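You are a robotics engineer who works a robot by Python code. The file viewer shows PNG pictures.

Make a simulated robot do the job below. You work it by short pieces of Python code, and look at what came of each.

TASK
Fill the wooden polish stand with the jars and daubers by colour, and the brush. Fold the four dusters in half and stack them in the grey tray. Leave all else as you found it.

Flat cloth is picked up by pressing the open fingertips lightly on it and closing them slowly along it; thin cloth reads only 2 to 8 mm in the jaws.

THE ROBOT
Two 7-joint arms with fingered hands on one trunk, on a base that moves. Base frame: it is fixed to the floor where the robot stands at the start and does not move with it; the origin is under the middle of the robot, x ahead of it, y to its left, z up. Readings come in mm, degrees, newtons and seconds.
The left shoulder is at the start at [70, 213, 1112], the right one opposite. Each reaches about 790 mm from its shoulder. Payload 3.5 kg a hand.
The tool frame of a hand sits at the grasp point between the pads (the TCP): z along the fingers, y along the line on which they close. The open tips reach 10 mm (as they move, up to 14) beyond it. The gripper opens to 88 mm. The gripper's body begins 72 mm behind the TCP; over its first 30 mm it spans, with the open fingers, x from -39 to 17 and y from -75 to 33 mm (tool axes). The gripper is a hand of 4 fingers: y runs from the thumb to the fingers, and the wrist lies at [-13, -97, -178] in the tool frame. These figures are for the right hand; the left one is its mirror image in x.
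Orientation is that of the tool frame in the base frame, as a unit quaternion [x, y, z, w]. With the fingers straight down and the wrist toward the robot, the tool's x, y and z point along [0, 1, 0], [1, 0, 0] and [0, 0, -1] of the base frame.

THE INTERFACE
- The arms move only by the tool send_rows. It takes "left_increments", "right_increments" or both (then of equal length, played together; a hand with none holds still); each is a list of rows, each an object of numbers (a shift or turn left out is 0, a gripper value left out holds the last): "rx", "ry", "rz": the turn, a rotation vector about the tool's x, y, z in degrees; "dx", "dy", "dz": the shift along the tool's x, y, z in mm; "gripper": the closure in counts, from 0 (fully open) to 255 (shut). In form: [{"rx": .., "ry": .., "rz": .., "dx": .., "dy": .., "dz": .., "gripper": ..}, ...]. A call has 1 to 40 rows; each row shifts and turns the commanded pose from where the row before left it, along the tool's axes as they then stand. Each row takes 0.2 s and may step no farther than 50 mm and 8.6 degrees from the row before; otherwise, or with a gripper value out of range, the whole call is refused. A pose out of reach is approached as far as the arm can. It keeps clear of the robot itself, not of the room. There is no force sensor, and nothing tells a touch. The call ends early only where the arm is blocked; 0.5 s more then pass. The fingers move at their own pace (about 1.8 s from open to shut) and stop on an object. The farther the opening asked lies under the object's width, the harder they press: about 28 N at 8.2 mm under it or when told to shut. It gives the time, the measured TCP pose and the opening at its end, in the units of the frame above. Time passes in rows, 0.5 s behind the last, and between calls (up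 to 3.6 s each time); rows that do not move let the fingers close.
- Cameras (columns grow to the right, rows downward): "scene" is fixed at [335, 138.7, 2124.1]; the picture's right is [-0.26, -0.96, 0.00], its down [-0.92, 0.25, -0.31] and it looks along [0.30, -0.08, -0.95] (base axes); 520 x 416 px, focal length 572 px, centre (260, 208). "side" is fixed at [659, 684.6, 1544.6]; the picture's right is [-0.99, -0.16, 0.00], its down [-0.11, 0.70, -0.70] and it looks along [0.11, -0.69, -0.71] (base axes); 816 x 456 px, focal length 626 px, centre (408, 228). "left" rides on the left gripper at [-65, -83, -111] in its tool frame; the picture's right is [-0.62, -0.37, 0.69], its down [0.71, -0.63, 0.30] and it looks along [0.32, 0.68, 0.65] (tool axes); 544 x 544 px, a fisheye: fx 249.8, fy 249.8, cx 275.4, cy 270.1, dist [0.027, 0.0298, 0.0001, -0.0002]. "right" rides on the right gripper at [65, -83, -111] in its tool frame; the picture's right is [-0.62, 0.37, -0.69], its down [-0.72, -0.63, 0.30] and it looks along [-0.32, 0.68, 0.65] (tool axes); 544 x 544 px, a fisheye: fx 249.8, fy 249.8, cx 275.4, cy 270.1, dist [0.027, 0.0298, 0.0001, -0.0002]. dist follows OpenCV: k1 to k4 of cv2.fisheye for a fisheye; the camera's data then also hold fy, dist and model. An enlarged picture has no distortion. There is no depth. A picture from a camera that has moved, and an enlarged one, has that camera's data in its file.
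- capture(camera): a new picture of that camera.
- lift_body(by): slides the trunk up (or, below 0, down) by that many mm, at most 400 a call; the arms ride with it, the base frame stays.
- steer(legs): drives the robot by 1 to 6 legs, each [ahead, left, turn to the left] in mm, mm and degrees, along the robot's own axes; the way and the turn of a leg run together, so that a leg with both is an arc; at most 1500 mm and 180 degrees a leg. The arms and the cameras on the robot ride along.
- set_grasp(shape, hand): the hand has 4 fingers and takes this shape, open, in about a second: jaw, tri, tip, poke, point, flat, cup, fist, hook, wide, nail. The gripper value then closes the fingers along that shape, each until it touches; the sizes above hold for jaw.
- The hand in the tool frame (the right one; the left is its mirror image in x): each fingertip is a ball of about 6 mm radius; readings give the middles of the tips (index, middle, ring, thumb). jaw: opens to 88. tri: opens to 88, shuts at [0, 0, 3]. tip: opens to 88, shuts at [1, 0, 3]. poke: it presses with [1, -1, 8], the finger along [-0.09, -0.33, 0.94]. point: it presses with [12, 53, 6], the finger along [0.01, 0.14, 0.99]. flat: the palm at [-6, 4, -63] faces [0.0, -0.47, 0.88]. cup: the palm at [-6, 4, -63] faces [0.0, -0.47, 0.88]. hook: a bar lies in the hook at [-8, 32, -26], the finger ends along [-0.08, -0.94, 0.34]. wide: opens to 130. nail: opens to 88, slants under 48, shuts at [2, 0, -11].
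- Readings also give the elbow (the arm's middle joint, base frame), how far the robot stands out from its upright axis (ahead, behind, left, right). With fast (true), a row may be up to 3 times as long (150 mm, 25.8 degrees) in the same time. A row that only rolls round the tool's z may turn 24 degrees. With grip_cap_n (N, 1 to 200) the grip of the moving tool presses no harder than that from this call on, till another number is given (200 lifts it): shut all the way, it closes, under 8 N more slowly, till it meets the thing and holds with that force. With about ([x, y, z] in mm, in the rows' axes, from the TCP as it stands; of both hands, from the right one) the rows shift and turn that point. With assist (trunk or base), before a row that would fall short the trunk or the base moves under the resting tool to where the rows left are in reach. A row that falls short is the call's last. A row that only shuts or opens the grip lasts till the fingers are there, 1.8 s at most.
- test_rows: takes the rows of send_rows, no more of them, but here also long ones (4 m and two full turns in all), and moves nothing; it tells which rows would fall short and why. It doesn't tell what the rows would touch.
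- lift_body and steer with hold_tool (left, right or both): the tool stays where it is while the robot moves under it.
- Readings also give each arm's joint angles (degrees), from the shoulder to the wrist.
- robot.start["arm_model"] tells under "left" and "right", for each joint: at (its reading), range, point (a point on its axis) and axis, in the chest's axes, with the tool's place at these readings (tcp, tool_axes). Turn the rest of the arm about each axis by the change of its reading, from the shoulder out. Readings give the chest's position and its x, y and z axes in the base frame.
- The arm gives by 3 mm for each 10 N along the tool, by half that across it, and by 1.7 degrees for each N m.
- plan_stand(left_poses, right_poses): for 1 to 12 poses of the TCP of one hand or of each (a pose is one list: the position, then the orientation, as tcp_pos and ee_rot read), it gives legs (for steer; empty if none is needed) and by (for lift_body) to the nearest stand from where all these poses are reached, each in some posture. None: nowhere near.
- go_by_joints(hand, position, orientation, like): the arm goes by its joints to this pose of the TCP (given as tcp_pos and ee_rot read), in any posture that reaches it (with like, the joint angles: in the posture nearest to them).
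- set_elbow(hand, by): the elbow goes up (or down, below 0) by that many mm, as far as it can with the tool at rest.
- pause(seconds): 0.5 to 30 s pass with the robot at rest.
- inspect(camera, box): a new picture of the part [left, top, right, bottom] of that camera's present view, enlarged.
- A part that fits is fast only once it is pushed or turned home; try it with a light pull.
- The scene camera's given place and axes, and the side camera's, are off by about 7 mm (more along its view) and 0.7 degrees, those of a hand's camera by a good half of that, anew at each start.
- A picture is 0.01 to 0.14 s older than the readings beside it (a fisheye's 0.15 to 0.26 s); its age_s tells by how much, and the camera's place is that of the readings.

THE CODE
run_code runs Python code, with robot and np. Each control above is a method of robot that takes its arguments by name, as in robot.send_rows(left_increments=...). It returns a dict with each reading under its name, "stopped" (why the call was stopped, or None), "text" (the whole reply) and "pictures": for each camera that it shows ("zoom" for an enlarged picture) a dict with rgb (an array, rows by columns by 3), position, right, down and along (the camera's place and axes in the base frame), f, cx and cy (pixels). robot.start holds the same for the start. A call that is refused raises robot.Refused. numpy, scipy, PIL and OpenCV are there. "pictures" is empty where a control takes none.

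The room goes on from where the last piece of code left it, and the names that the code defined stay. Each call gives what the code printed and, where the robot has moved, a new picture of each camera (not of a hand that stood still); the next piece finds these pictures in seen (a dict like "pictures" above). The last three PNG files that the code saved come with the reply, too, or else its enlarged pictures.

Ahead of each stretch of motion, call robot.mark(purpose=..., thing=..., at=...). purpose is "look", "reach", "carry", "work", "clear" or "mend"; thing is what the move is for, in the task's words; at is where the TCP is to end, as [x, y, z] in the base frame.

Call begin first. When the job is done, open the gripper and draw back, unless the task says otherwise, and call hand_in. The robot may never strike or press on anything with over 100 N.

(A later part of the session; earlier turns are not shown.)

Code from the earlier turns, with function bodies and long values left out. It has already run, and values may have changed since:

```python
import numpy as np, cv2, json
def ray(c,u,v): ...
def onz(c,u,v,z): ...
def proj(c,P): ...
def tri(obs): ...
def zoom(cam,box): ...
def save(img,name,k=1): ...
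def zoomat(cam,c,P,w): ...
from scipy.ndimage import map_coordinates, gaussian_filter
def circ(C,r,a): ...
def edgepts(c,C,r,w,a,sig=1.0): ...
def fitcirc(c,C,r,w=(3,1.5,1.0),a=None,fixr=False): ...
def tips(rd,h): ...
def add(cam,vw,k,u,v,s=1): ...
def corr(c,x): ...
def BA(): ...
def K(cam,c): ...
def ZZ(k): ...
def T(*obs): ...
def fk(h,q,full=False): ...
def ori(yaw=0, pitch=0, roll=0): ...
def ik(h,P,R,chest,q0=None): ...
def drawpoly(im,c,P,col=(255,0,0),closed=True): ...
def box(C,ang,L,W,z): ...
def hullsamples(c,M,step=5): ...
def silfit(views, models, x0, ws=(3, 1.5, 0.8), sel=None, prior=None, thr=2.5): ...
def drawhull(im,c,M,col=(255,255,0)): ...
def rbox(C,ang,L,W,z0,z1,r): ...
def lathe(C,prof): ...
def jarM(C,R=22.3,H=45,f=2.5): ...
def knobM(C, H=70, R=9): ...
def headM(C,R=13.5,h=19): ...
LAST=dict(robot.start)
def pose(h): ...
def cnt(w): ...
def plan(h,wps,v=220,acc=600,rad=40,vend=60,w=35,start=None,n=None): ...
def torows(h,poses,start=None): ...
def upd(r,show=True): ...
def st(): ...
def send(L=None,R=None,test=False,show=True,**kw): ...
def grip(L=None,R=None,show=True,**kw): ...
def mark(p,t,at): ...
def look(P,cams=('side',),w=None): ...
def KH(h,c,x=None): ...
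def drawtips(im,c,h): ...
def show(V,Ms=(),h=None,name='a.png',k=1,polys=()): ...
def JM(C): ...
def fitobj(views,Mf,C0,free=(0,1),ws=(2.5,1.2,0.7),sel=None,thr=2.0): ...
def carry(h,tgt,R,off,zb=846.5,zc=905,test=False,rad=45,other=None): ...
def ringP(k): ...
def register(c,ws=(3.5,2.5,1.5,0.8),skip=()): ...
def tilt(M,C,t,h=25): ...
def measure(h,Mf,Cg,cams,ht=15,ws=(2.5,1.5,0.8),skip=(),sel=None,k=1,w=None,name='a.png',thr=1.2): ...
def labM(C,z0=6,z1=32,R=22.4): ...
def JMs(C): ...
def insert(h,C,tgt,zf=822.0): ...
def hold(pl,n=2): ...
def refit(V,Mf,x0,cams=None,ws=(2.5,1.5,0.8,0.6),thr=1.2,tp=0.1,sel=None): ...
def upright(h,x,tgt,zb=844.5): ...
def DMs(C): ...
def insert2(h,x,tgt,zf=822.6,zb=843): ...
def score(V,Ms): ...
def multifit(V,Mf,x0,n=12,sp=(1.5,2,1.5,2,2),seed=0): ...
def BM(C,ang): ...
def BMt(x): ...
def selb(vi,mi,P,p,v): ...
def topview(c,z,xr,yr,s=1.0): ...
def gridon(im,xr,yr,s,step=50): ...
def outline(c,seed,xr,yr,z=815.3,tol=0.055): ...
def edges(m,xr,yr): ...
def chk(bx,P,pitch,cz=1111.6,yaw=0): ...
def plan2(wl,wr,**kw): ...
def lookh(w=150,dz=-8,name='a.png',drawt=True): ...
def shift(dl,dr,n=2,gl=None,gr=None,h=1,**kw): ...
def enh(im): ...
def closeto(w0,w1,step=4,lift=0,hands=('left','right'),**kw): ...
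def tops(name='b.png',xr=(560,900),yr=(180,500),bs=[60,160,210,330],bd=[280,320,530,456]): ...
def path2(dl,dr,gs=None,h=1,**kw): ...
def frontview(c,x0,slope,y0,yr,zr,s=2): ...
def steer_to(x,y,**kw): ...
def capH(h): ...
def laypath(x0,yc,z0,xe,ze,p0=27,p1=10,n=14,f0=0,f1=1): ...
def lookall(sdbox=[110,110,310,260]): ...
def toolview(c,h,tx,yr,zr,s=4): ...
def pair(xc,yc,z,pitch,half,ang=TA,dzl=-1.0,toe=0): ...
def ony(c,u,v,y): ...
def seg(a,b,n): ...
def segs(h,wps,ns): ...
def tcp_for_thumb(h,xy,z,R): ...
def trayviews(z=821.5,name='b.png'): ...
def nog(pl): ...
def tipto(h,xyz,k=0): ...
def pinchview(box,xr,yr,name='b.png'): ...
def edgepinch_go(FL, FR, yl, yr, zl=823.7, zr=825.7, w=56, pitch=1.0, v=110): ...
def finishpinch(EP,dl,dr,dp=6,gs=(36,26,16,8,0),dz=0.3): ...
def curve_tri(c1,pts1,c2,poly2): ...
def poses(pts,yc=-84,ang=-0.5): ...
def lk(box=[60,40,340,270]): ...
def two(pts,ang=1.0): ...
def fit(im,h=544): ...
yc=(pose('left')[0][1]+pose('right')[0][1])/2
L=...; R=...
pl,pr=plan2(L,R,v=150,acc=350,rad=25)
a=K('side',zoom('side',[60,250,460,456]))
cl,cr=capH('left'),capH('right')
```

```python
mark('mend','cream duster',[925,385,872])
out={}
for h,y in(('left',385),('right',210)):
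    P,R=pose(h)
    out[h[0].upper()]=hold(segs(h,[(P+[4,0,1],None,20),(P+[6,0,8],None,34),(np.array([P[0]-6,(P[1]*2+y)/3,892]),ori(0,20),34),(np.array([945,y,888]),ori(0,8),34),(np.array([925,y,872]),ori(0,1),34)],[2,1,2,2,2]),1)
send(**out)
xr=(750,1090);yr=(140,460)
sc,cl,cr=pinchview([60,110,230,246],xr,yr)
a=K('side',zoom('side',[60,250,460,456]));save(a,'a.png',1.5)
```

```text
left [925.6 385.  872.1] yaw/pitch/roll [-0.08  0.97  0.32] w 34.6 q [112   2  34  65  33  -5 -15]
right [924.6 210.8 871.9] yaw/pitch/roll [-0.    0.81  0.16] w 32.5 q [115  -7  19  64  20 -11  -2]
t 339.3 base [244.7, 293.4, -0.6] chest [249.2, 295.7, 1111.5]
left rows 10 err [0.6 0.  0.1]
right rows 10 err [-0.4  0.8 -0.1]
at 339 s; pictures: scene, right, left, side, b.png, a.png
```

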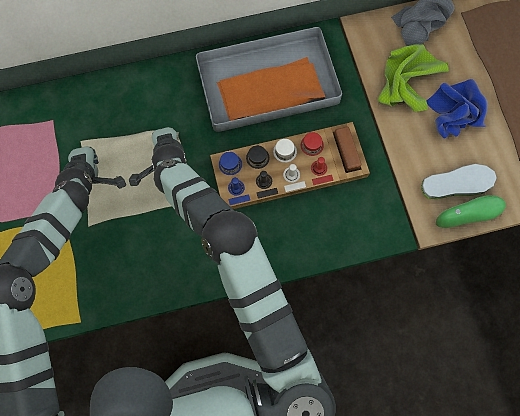

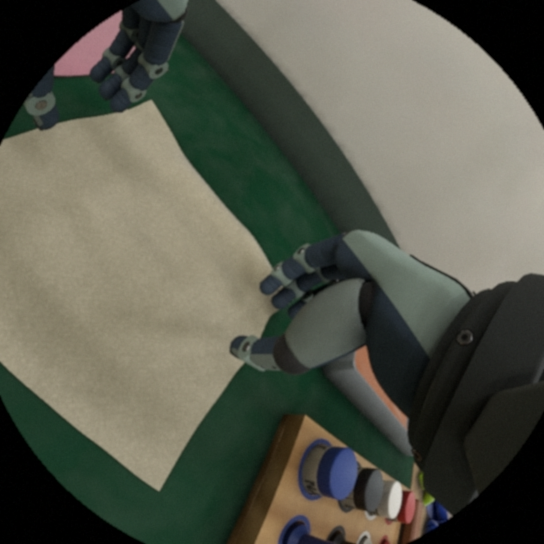

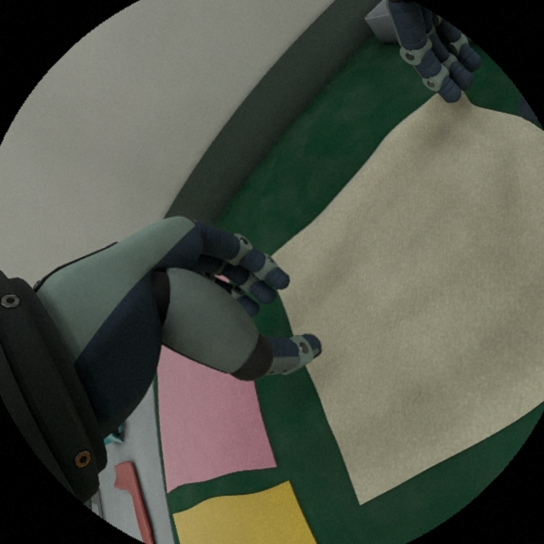

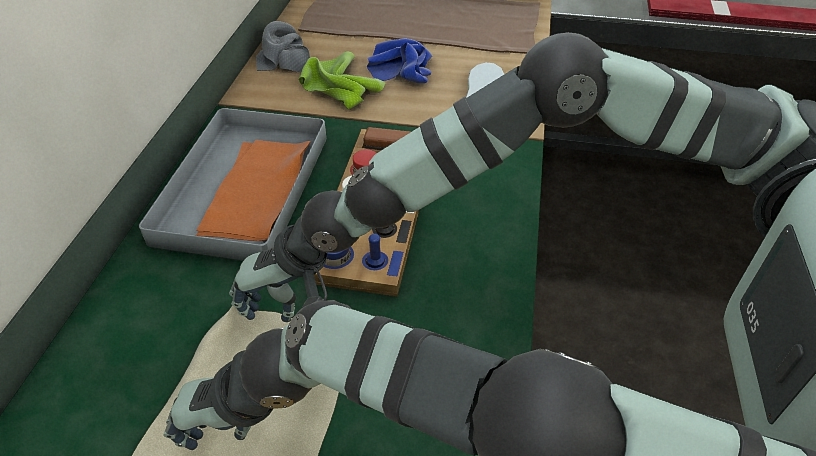

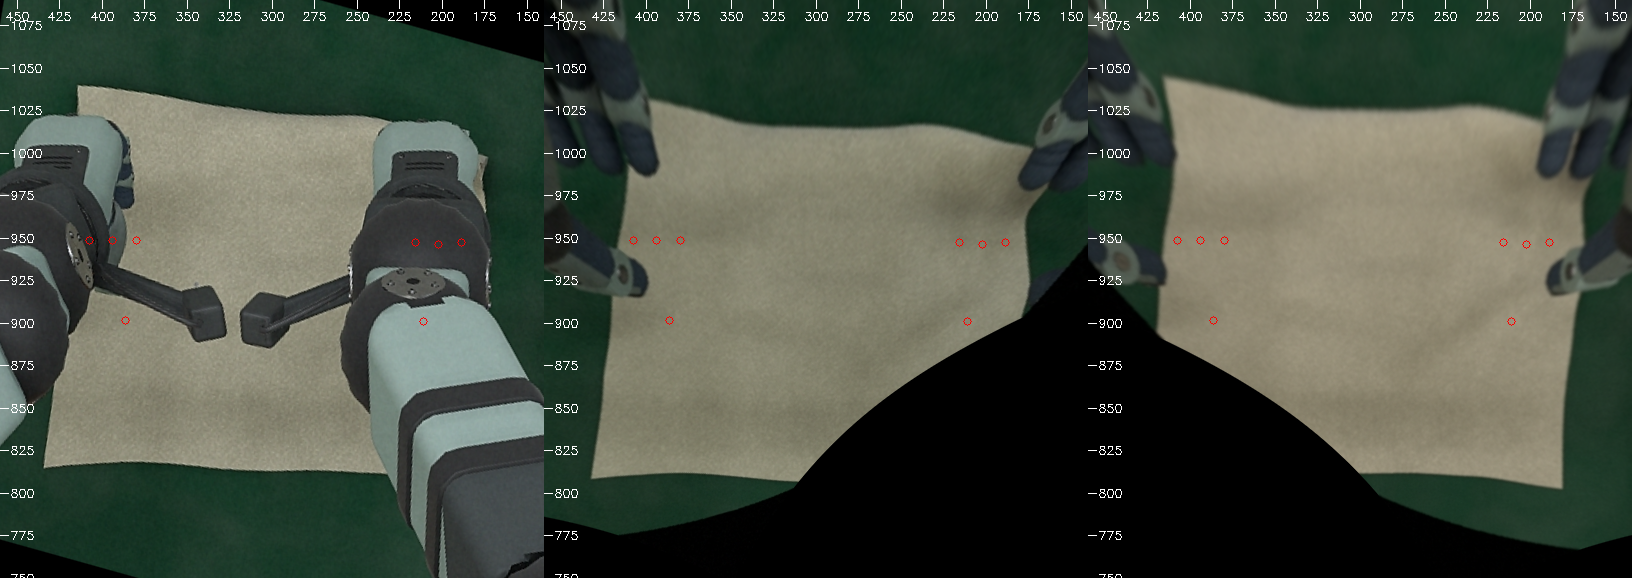

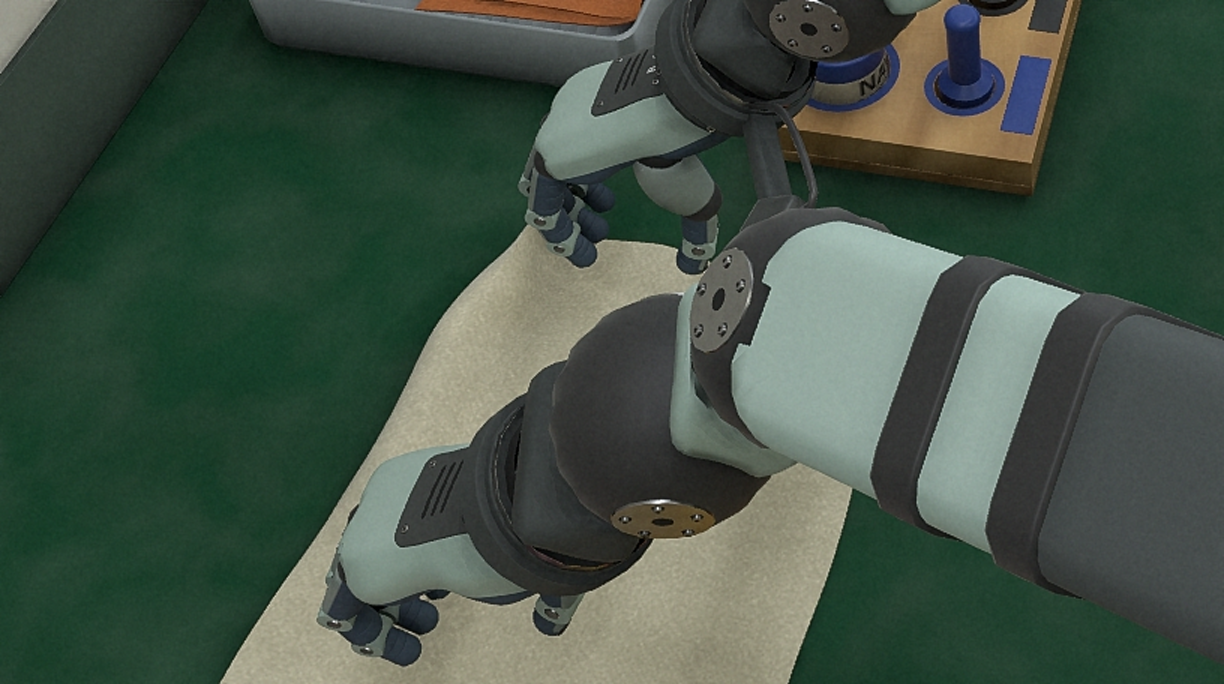

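```python
PL=np.array([939,388,832.]);PR=np.array([933,204,833.])
mark('reach','cream duster',PL)
pl,pr=plan2([(PL+[0,0,12],ori(-2,1),31),(PL,ori(-2,1),31)],[(PR+[0,0,12],ori(-2,1),31),(PR,ori(-2,1),31)],v=110,acc=300,rad=8)
send(hold(pl,1),hold(pr,1))
sc,cl,cr=pinchview([60,110,230,246],xr,yr)
save(np.hstack([cl['rgb'],cr['rgb']]),'c.png',1.5)
a=K('side',zoom('side',[100,260,400,456]));save(a,'a.png',1.5)
```

```text
left [939.  387.8 831.7] yaw/pitch/roll [-1.94  1.22 -0.06] w 31.7 q [105   1  32  58  28  -5 -18]
right [933.1 203.4 832.5] yaw/pitch/roll [-2.27  1.06 -0.22] w 31.2 q [108  -8  18  58  21 -10  -1]
t 341.0 base [244.7, 293.4, -0.6] chest [249.2, 295.8, 1111.5]
left rows 6 err [ 0.  -0.2 -0.3]
right rows 6 err [ 0.1 -0.6 -0.5]
at 341 s; pictures: scene, right, left, side, b.png, c.png, a.png
```

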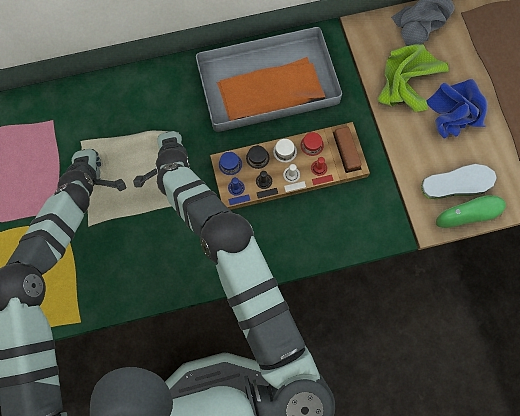

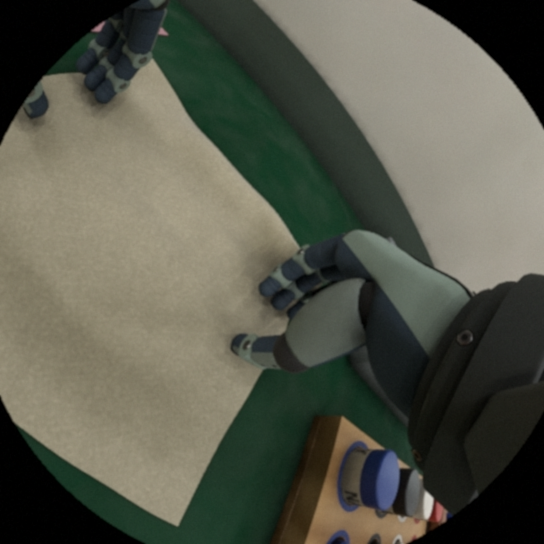

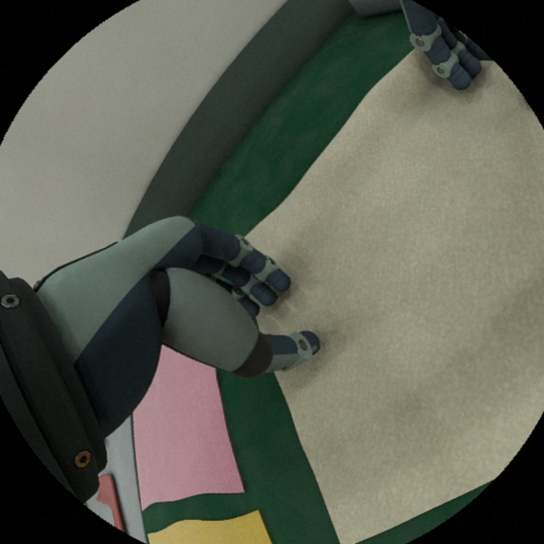

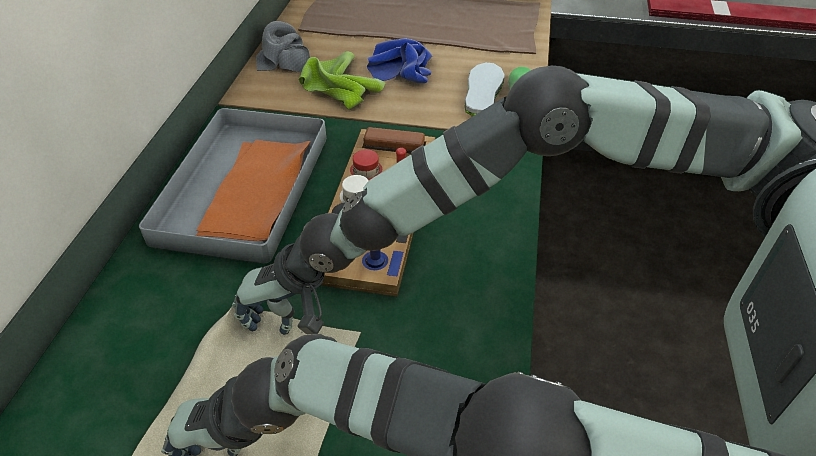

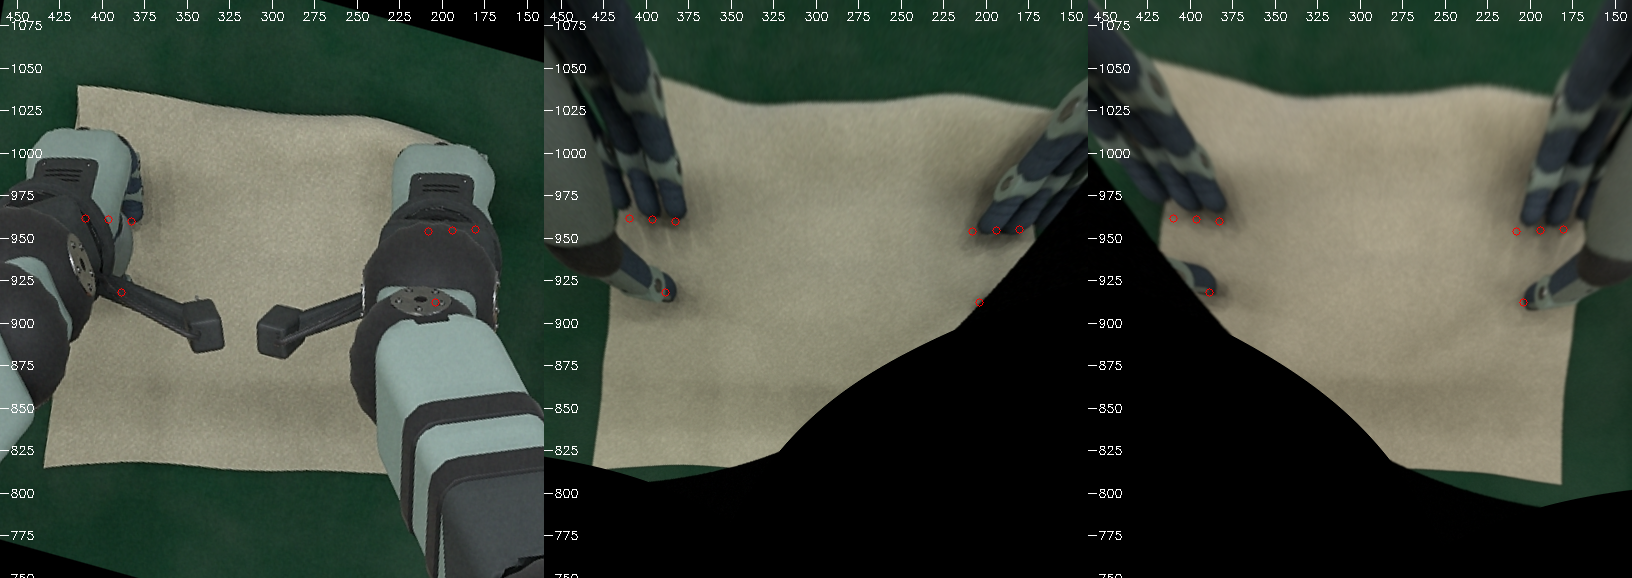

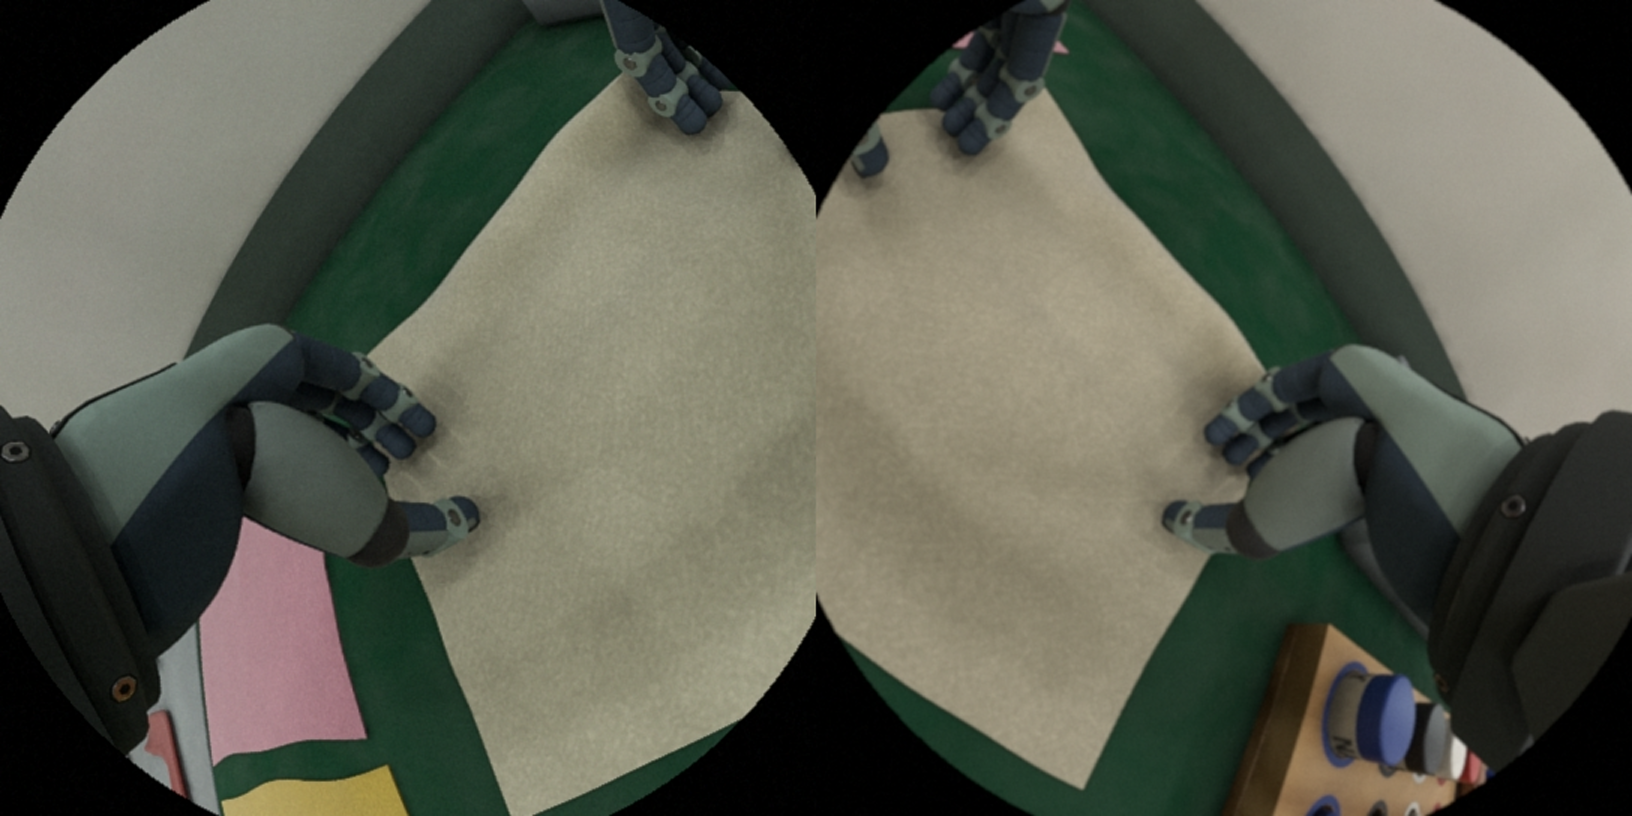

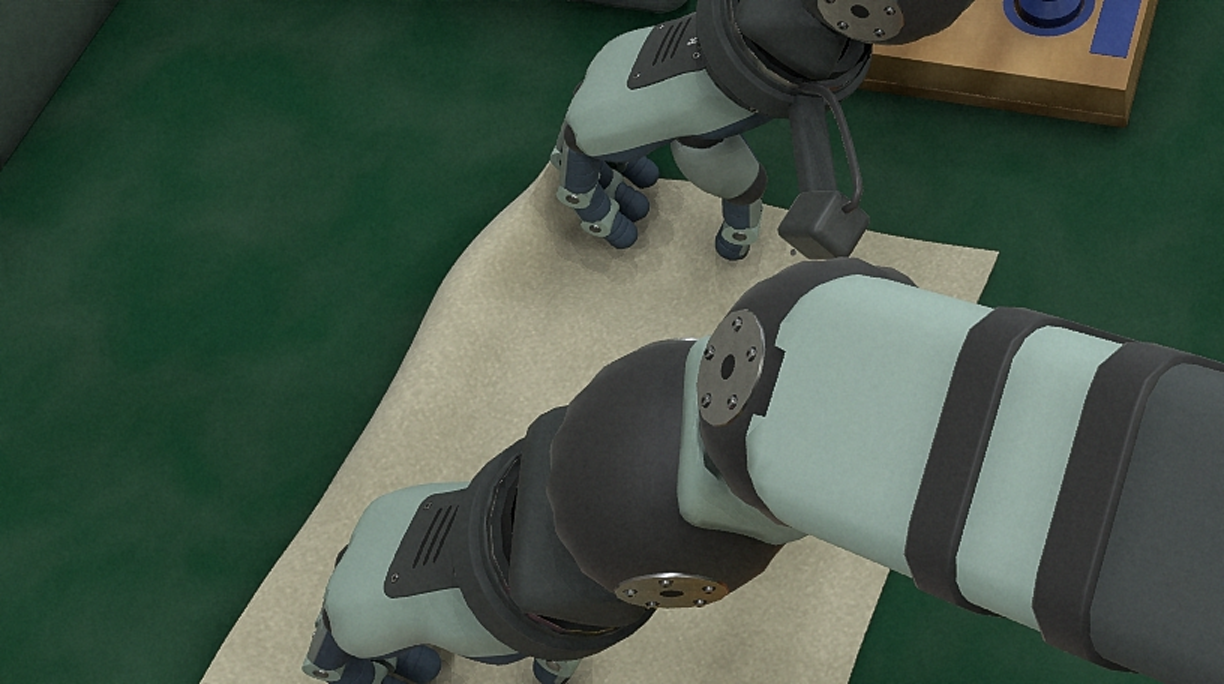

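```python
def hemx(c,y,x0,x1,z=817.):
    xs=np.arange(x0,x1,0.5);P=np.c_[xs,np.full(len(xs),y),np.full(len(xs),z)];p=proj(c,P)
    im=cv2.GaussianBlur(c['rgb'].astype(np.float32),(0,0),0.8)
    v=cv2.remap(im,(p[:,0]-.5).reshape(1,-1).astype(np.float32),(p[:,1]-.5).reshape(1,-1).astype(np.float32),cv2.INTER_LINEAR)[0][:,0]
    g=np.abs(np.gradient(gaussian_filter(v,2)));return xs[np.argmax(g)]
for nm,c,ys in(('scene',sc,[420,400,388,370,300,250,240]),('left',cl,[420,400,388,370]),('right',cr,[250,240,220,204,190]),('side',a,[190,204,220])):
    print(nm,[(y,hemx(c,y,795,835)) for y in ys])
for h,c,pp in(('left',cl,[(462,514),(421,422),(398,443)]),('right',cr,[(363,516),(404,431),(422,449)])):
    T=tips(LAST,h);print(h,[onz(c,u/1.5,v/1.5,T[i][2]).round(1).tolist() for (u,v),i in zip(pp,[3,0,1])],T[[3,0,1]].round(1).tolist())
T=tips(LAST,'right');print('side R',onz(a,731/1.5,245/1.5,T[3][2]).round(1),onz(a,622/1.5,234/1.5,T[0][2]).round(1))
T=tips(LAST,'left');print('side L',onz(a,553/1.5,672/1.5,T[3][2]).round(1),onz(a,423/1.5,663/1.5,T[0][2]).round(1),[(y,hemx(a,y,795,835)) for y in (370,380,388)])
```

```text
scene [(420, np.float64(816.5)), (400, np.float64(818.0)), (388, np.float64(818.5)), (370, np.float64(818.0)), (300, np.float64(813.0)), (250, np.float64(812.5)), (240, np.float64(812.0))]
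left [(420, np.float64(814.5)), (400, np.float64(816.0)), (388, np.float64(817.0)), (370, np.float64(816.5))]
right [(250, np.float64(813.5)), (240, np.float64(813.0)), (220, np.float64(811.0)), (204, np.float64(808.5)), (190, np.float64(806.5))]
side [(190, np.float64(805.5)), (204, np.float64(807.5)), (220, np.float64(805.0))]
left [[913.9, 382.8, 829.2], [958.4, 377.5, 829.6], [961.6, 392.7, 828.8]] [[917.8, 388.4, 829.2], [960.0, 382.6, 829.6], [961.1, 396.3, 828.8]]
right [[909.8, 203.6, 828.9], [955.7, 205.0, 829.8], [956.3, 191.9, 829.7]] [[912.0, 203.7, 828.9], [953.8, 207.9, 829.8], [954.5, 193.5, 829.7]]
side R [908.8 209.6 828.9] [953.  212.  829.8]
side L [916.3 389.6 829.2] [961.2 393.8 829.6] [(370, np.float64(818.5)), (380, np.float64(795.0)), (388, np.float64(795.0))]
at 341 s; pictures: none, as the robot has not moved
```

```python
mark('reach','cream duster',[944,388,824])
P1,_=pose('left');P2,_=pose('right')
AL=np.array([944,388,824.2]);AR=np.array([934.6,204,826.2])
path2([AL-P1+[0,0,4],AL-P1],[AR-P2+[0,0,4],AR-P2],h=1)
def closein(AL,AR,gs,fw,dz,yawL=-2,yawR=-2,h=2,pitch=1):
    out={}
    for hh,A,yw in(('L',AL,yawL),('R',AR,yawR)):
        u=np.array([np.cos(np.radians(yw)),np.sin(np.radians(yw)),0])
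        out[hh]=hold([(A+u*f+[0,0,d],ori(yw,pitch),cnt(g)) for g,f,d in zip(gs,fw,dz)],h)
    return send(**out,grip_cap_n=20)
```

```text
left [943.5 388.6 826.4] yaw/pitch/roll [-1.94  1.22 -0.06] w 31.7 q [104   0  31  55  27  -6 -18]
right [934.5 204.5 829.1] yaw/pitch/roll [-2.27  1.14 -0.14] w 31.5 q [107  -8  17  57  20 -10  -1]
t 341.8 base [244.7, 293.4, -0.6] chest [247.7, 295.6, 1111.6]
left rows 3 err [-0.5  0.6  2.2]
right rows 3 err [-0.1  0.5  2.9]
at 342 s; pictures: scene, right, left, side
```

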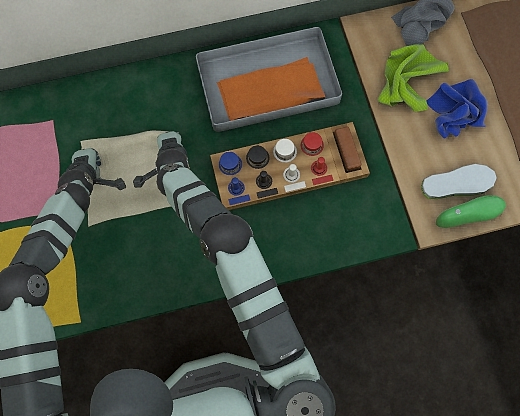

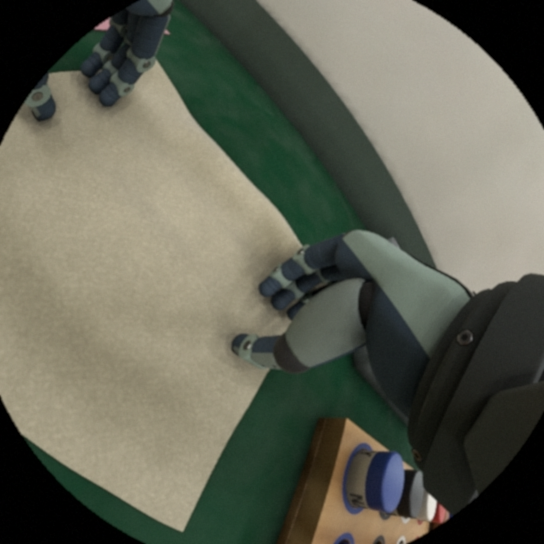

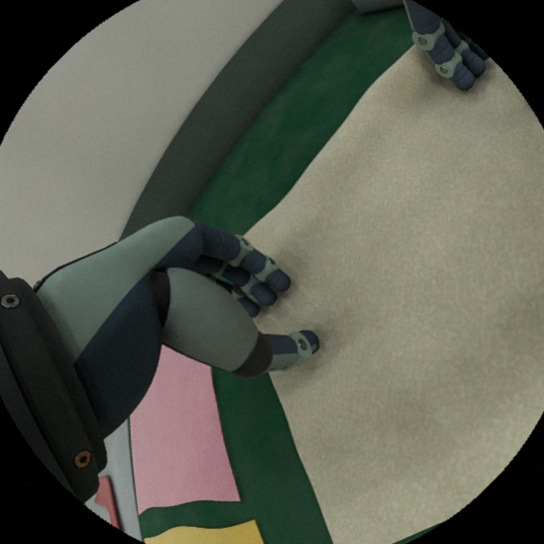

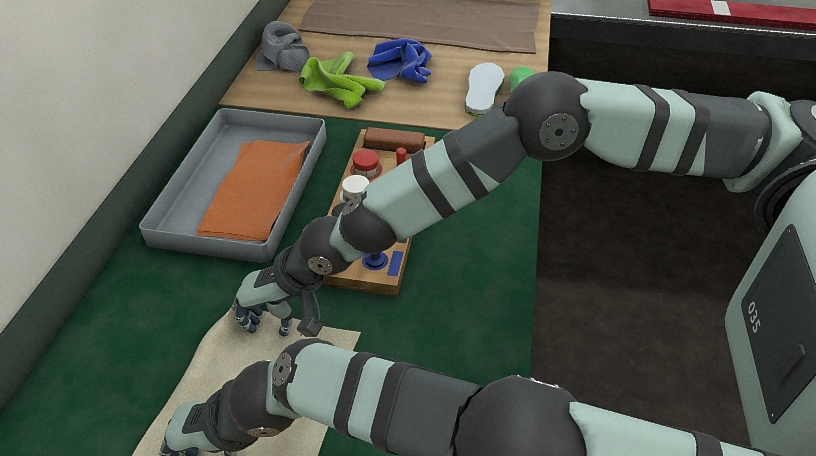

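```python
u=np.array([1,-0.035,0])
path2([u*1.5+[0,0,-0.8],u*3+[0,0,-0.8],u*4.5+[0,0,-0.8],u*5+[0,0,-0.8]],[u*1.5,u*3,u*4.5,u*5],gs=[27.5,24,20.5,17],h=2,grip_cap_n=20)
sc,cl,cr=pinchview([60,110,230,246],xr,yr)
V=lookh(w=130,dz=-6,name='c.png',drawt=False)
a=K('side',zoom('side',[100,260,400,456]));save(a,'a.png',1.5)
for nm,c,ys in(('scene',sc,[420,400,388,370,300,250,240]),('right',cr,[250,240,220,204,190]),('side',a,[190,204])):
    print(nm,[(y,float(hemx(c,y,795,850))) for y in ys])
for h in('left','right'): print(tips(LAST,h).round(1).tolist())
```

```text
left [950.3 387.8 826.4] yaw/pitch/roll [-1.94  1.38 -0.06] w 18.7 q [102   0  31  52  27  -8 -19]
right [939.9 204.4 827.8] yaw/pitch/roll [-2.27  1.06 -0.22] w 9.1 q [106  -9  17  54  20 -11  -2]
t 344.2 base [244.8, 293.4, -0.6] chest [248.6, 295.8, 1111.7]
left rows 6 err [ 1.8  -0.62  0.8 ]
right rows 6 err [ 0.4   0.08 -1.3 ]
scene [(420, 816.5), (400, 820.0), (388, 821.5), (370, 823.5), (300, 824.0), (250, 827.5), (240, 827.5)]
right [(250, 829.0), (240, 829.0), (220, 829.0), (204, 828.0), (190, 827.0)]
side [(190, 825.5), (204, 827.0)]
[[965.2, 382.5, 823.5], [964.5, 396.3, 822.8], [966.1, 410.6, 827.4], [935.3, 388.4, 824.4]]
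[[948.0, 209.3, 824.5], [948.1, 194.7, 825.2], [943.5, 180.9, 828.2], [932.3, 204.8, 827.1]]
at 344 s; pictures: scene, right, left, side, b.png, c.png, a.png
```

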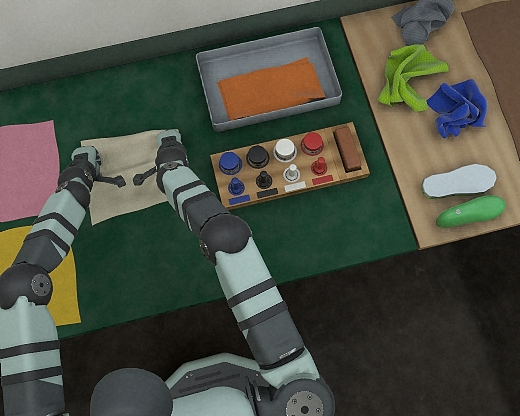

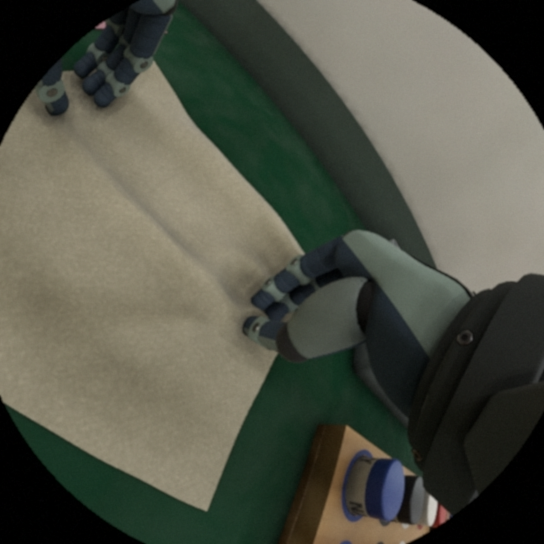

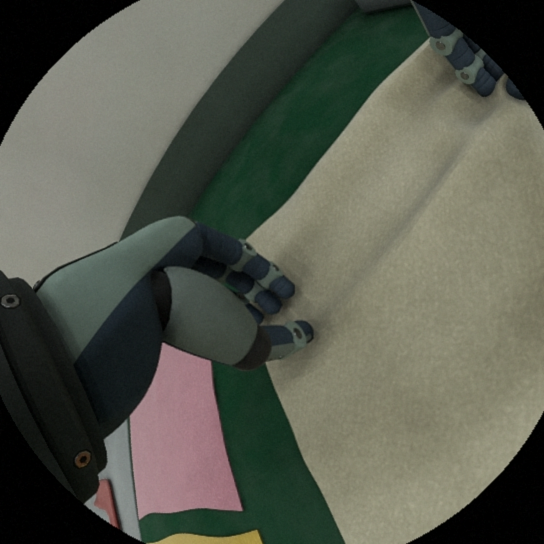

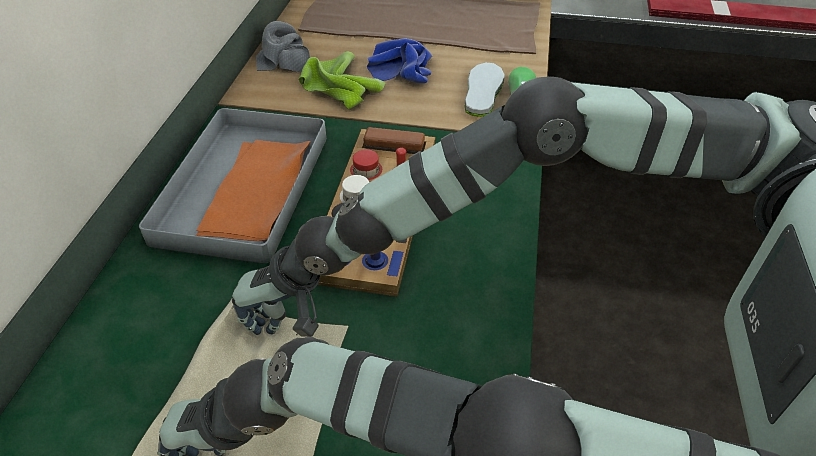

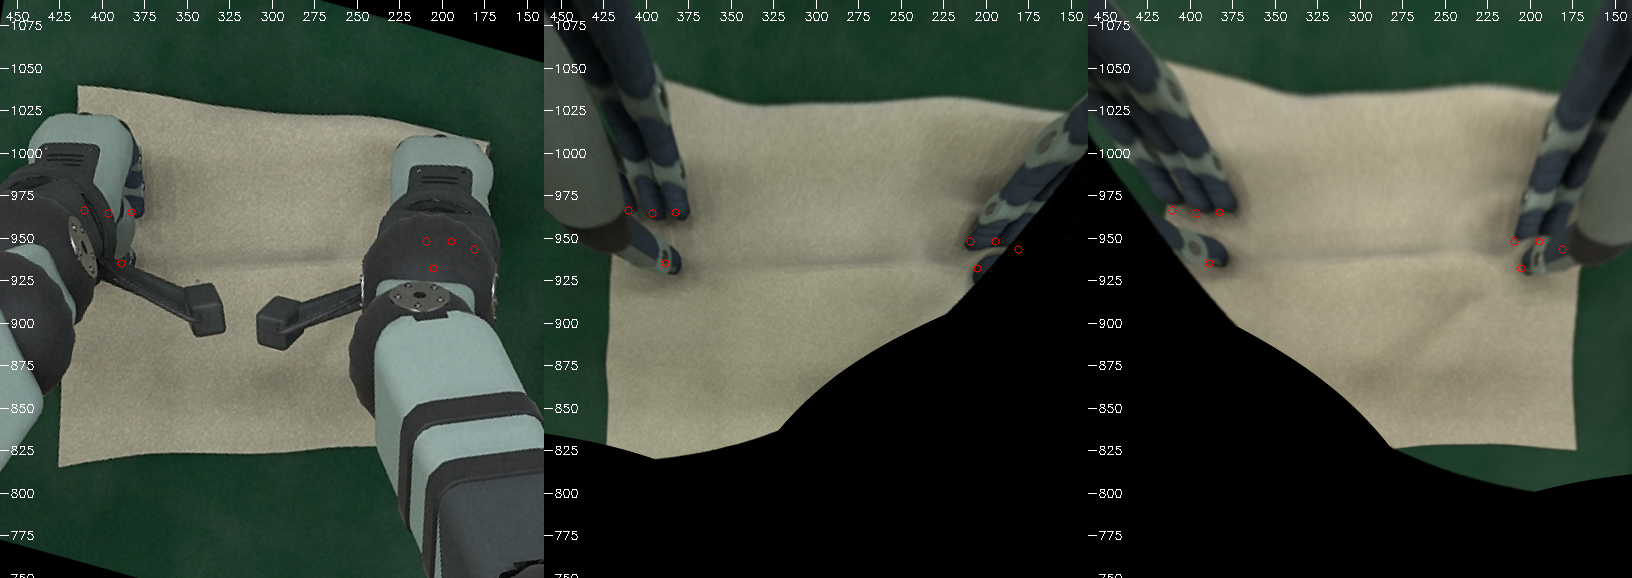

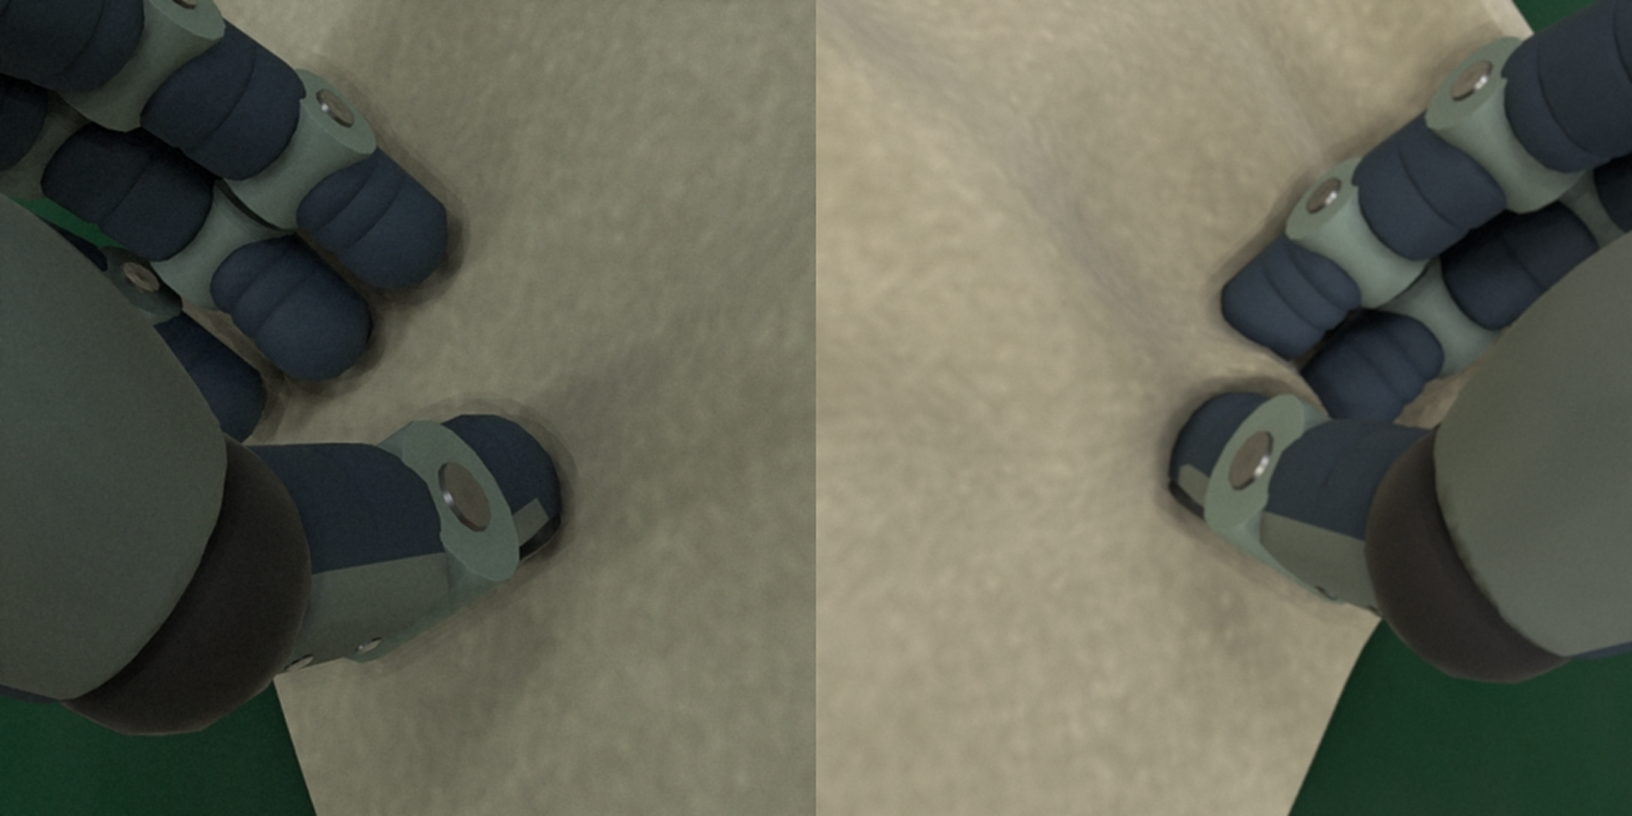

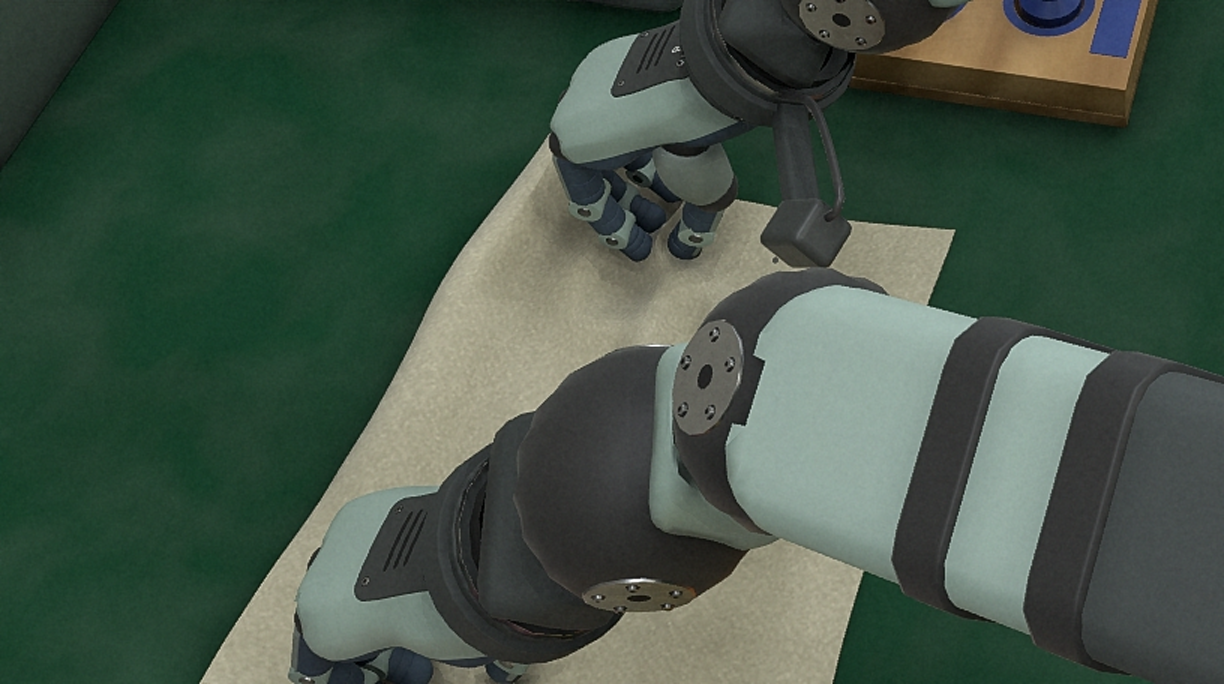

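```python
A1=look(np.array([940,230,822]),('left',),w={'left':130})['left'];A2=look(np.array([945,365,822]),('right',),w={'right':130})['right']
save(np.hstack([A1['rgb'],A2['rgb']]),'c.png',1.5)
a=K('side',zoom('side',[195,285,325,375]));save(a,'a.png',1.5)
s2=K('scene',zoom('scene',[75,120,185,208]));save(s2,'b.png',2)
```

```text
at 344 s; pictures: c.png, a.png, b.png
```

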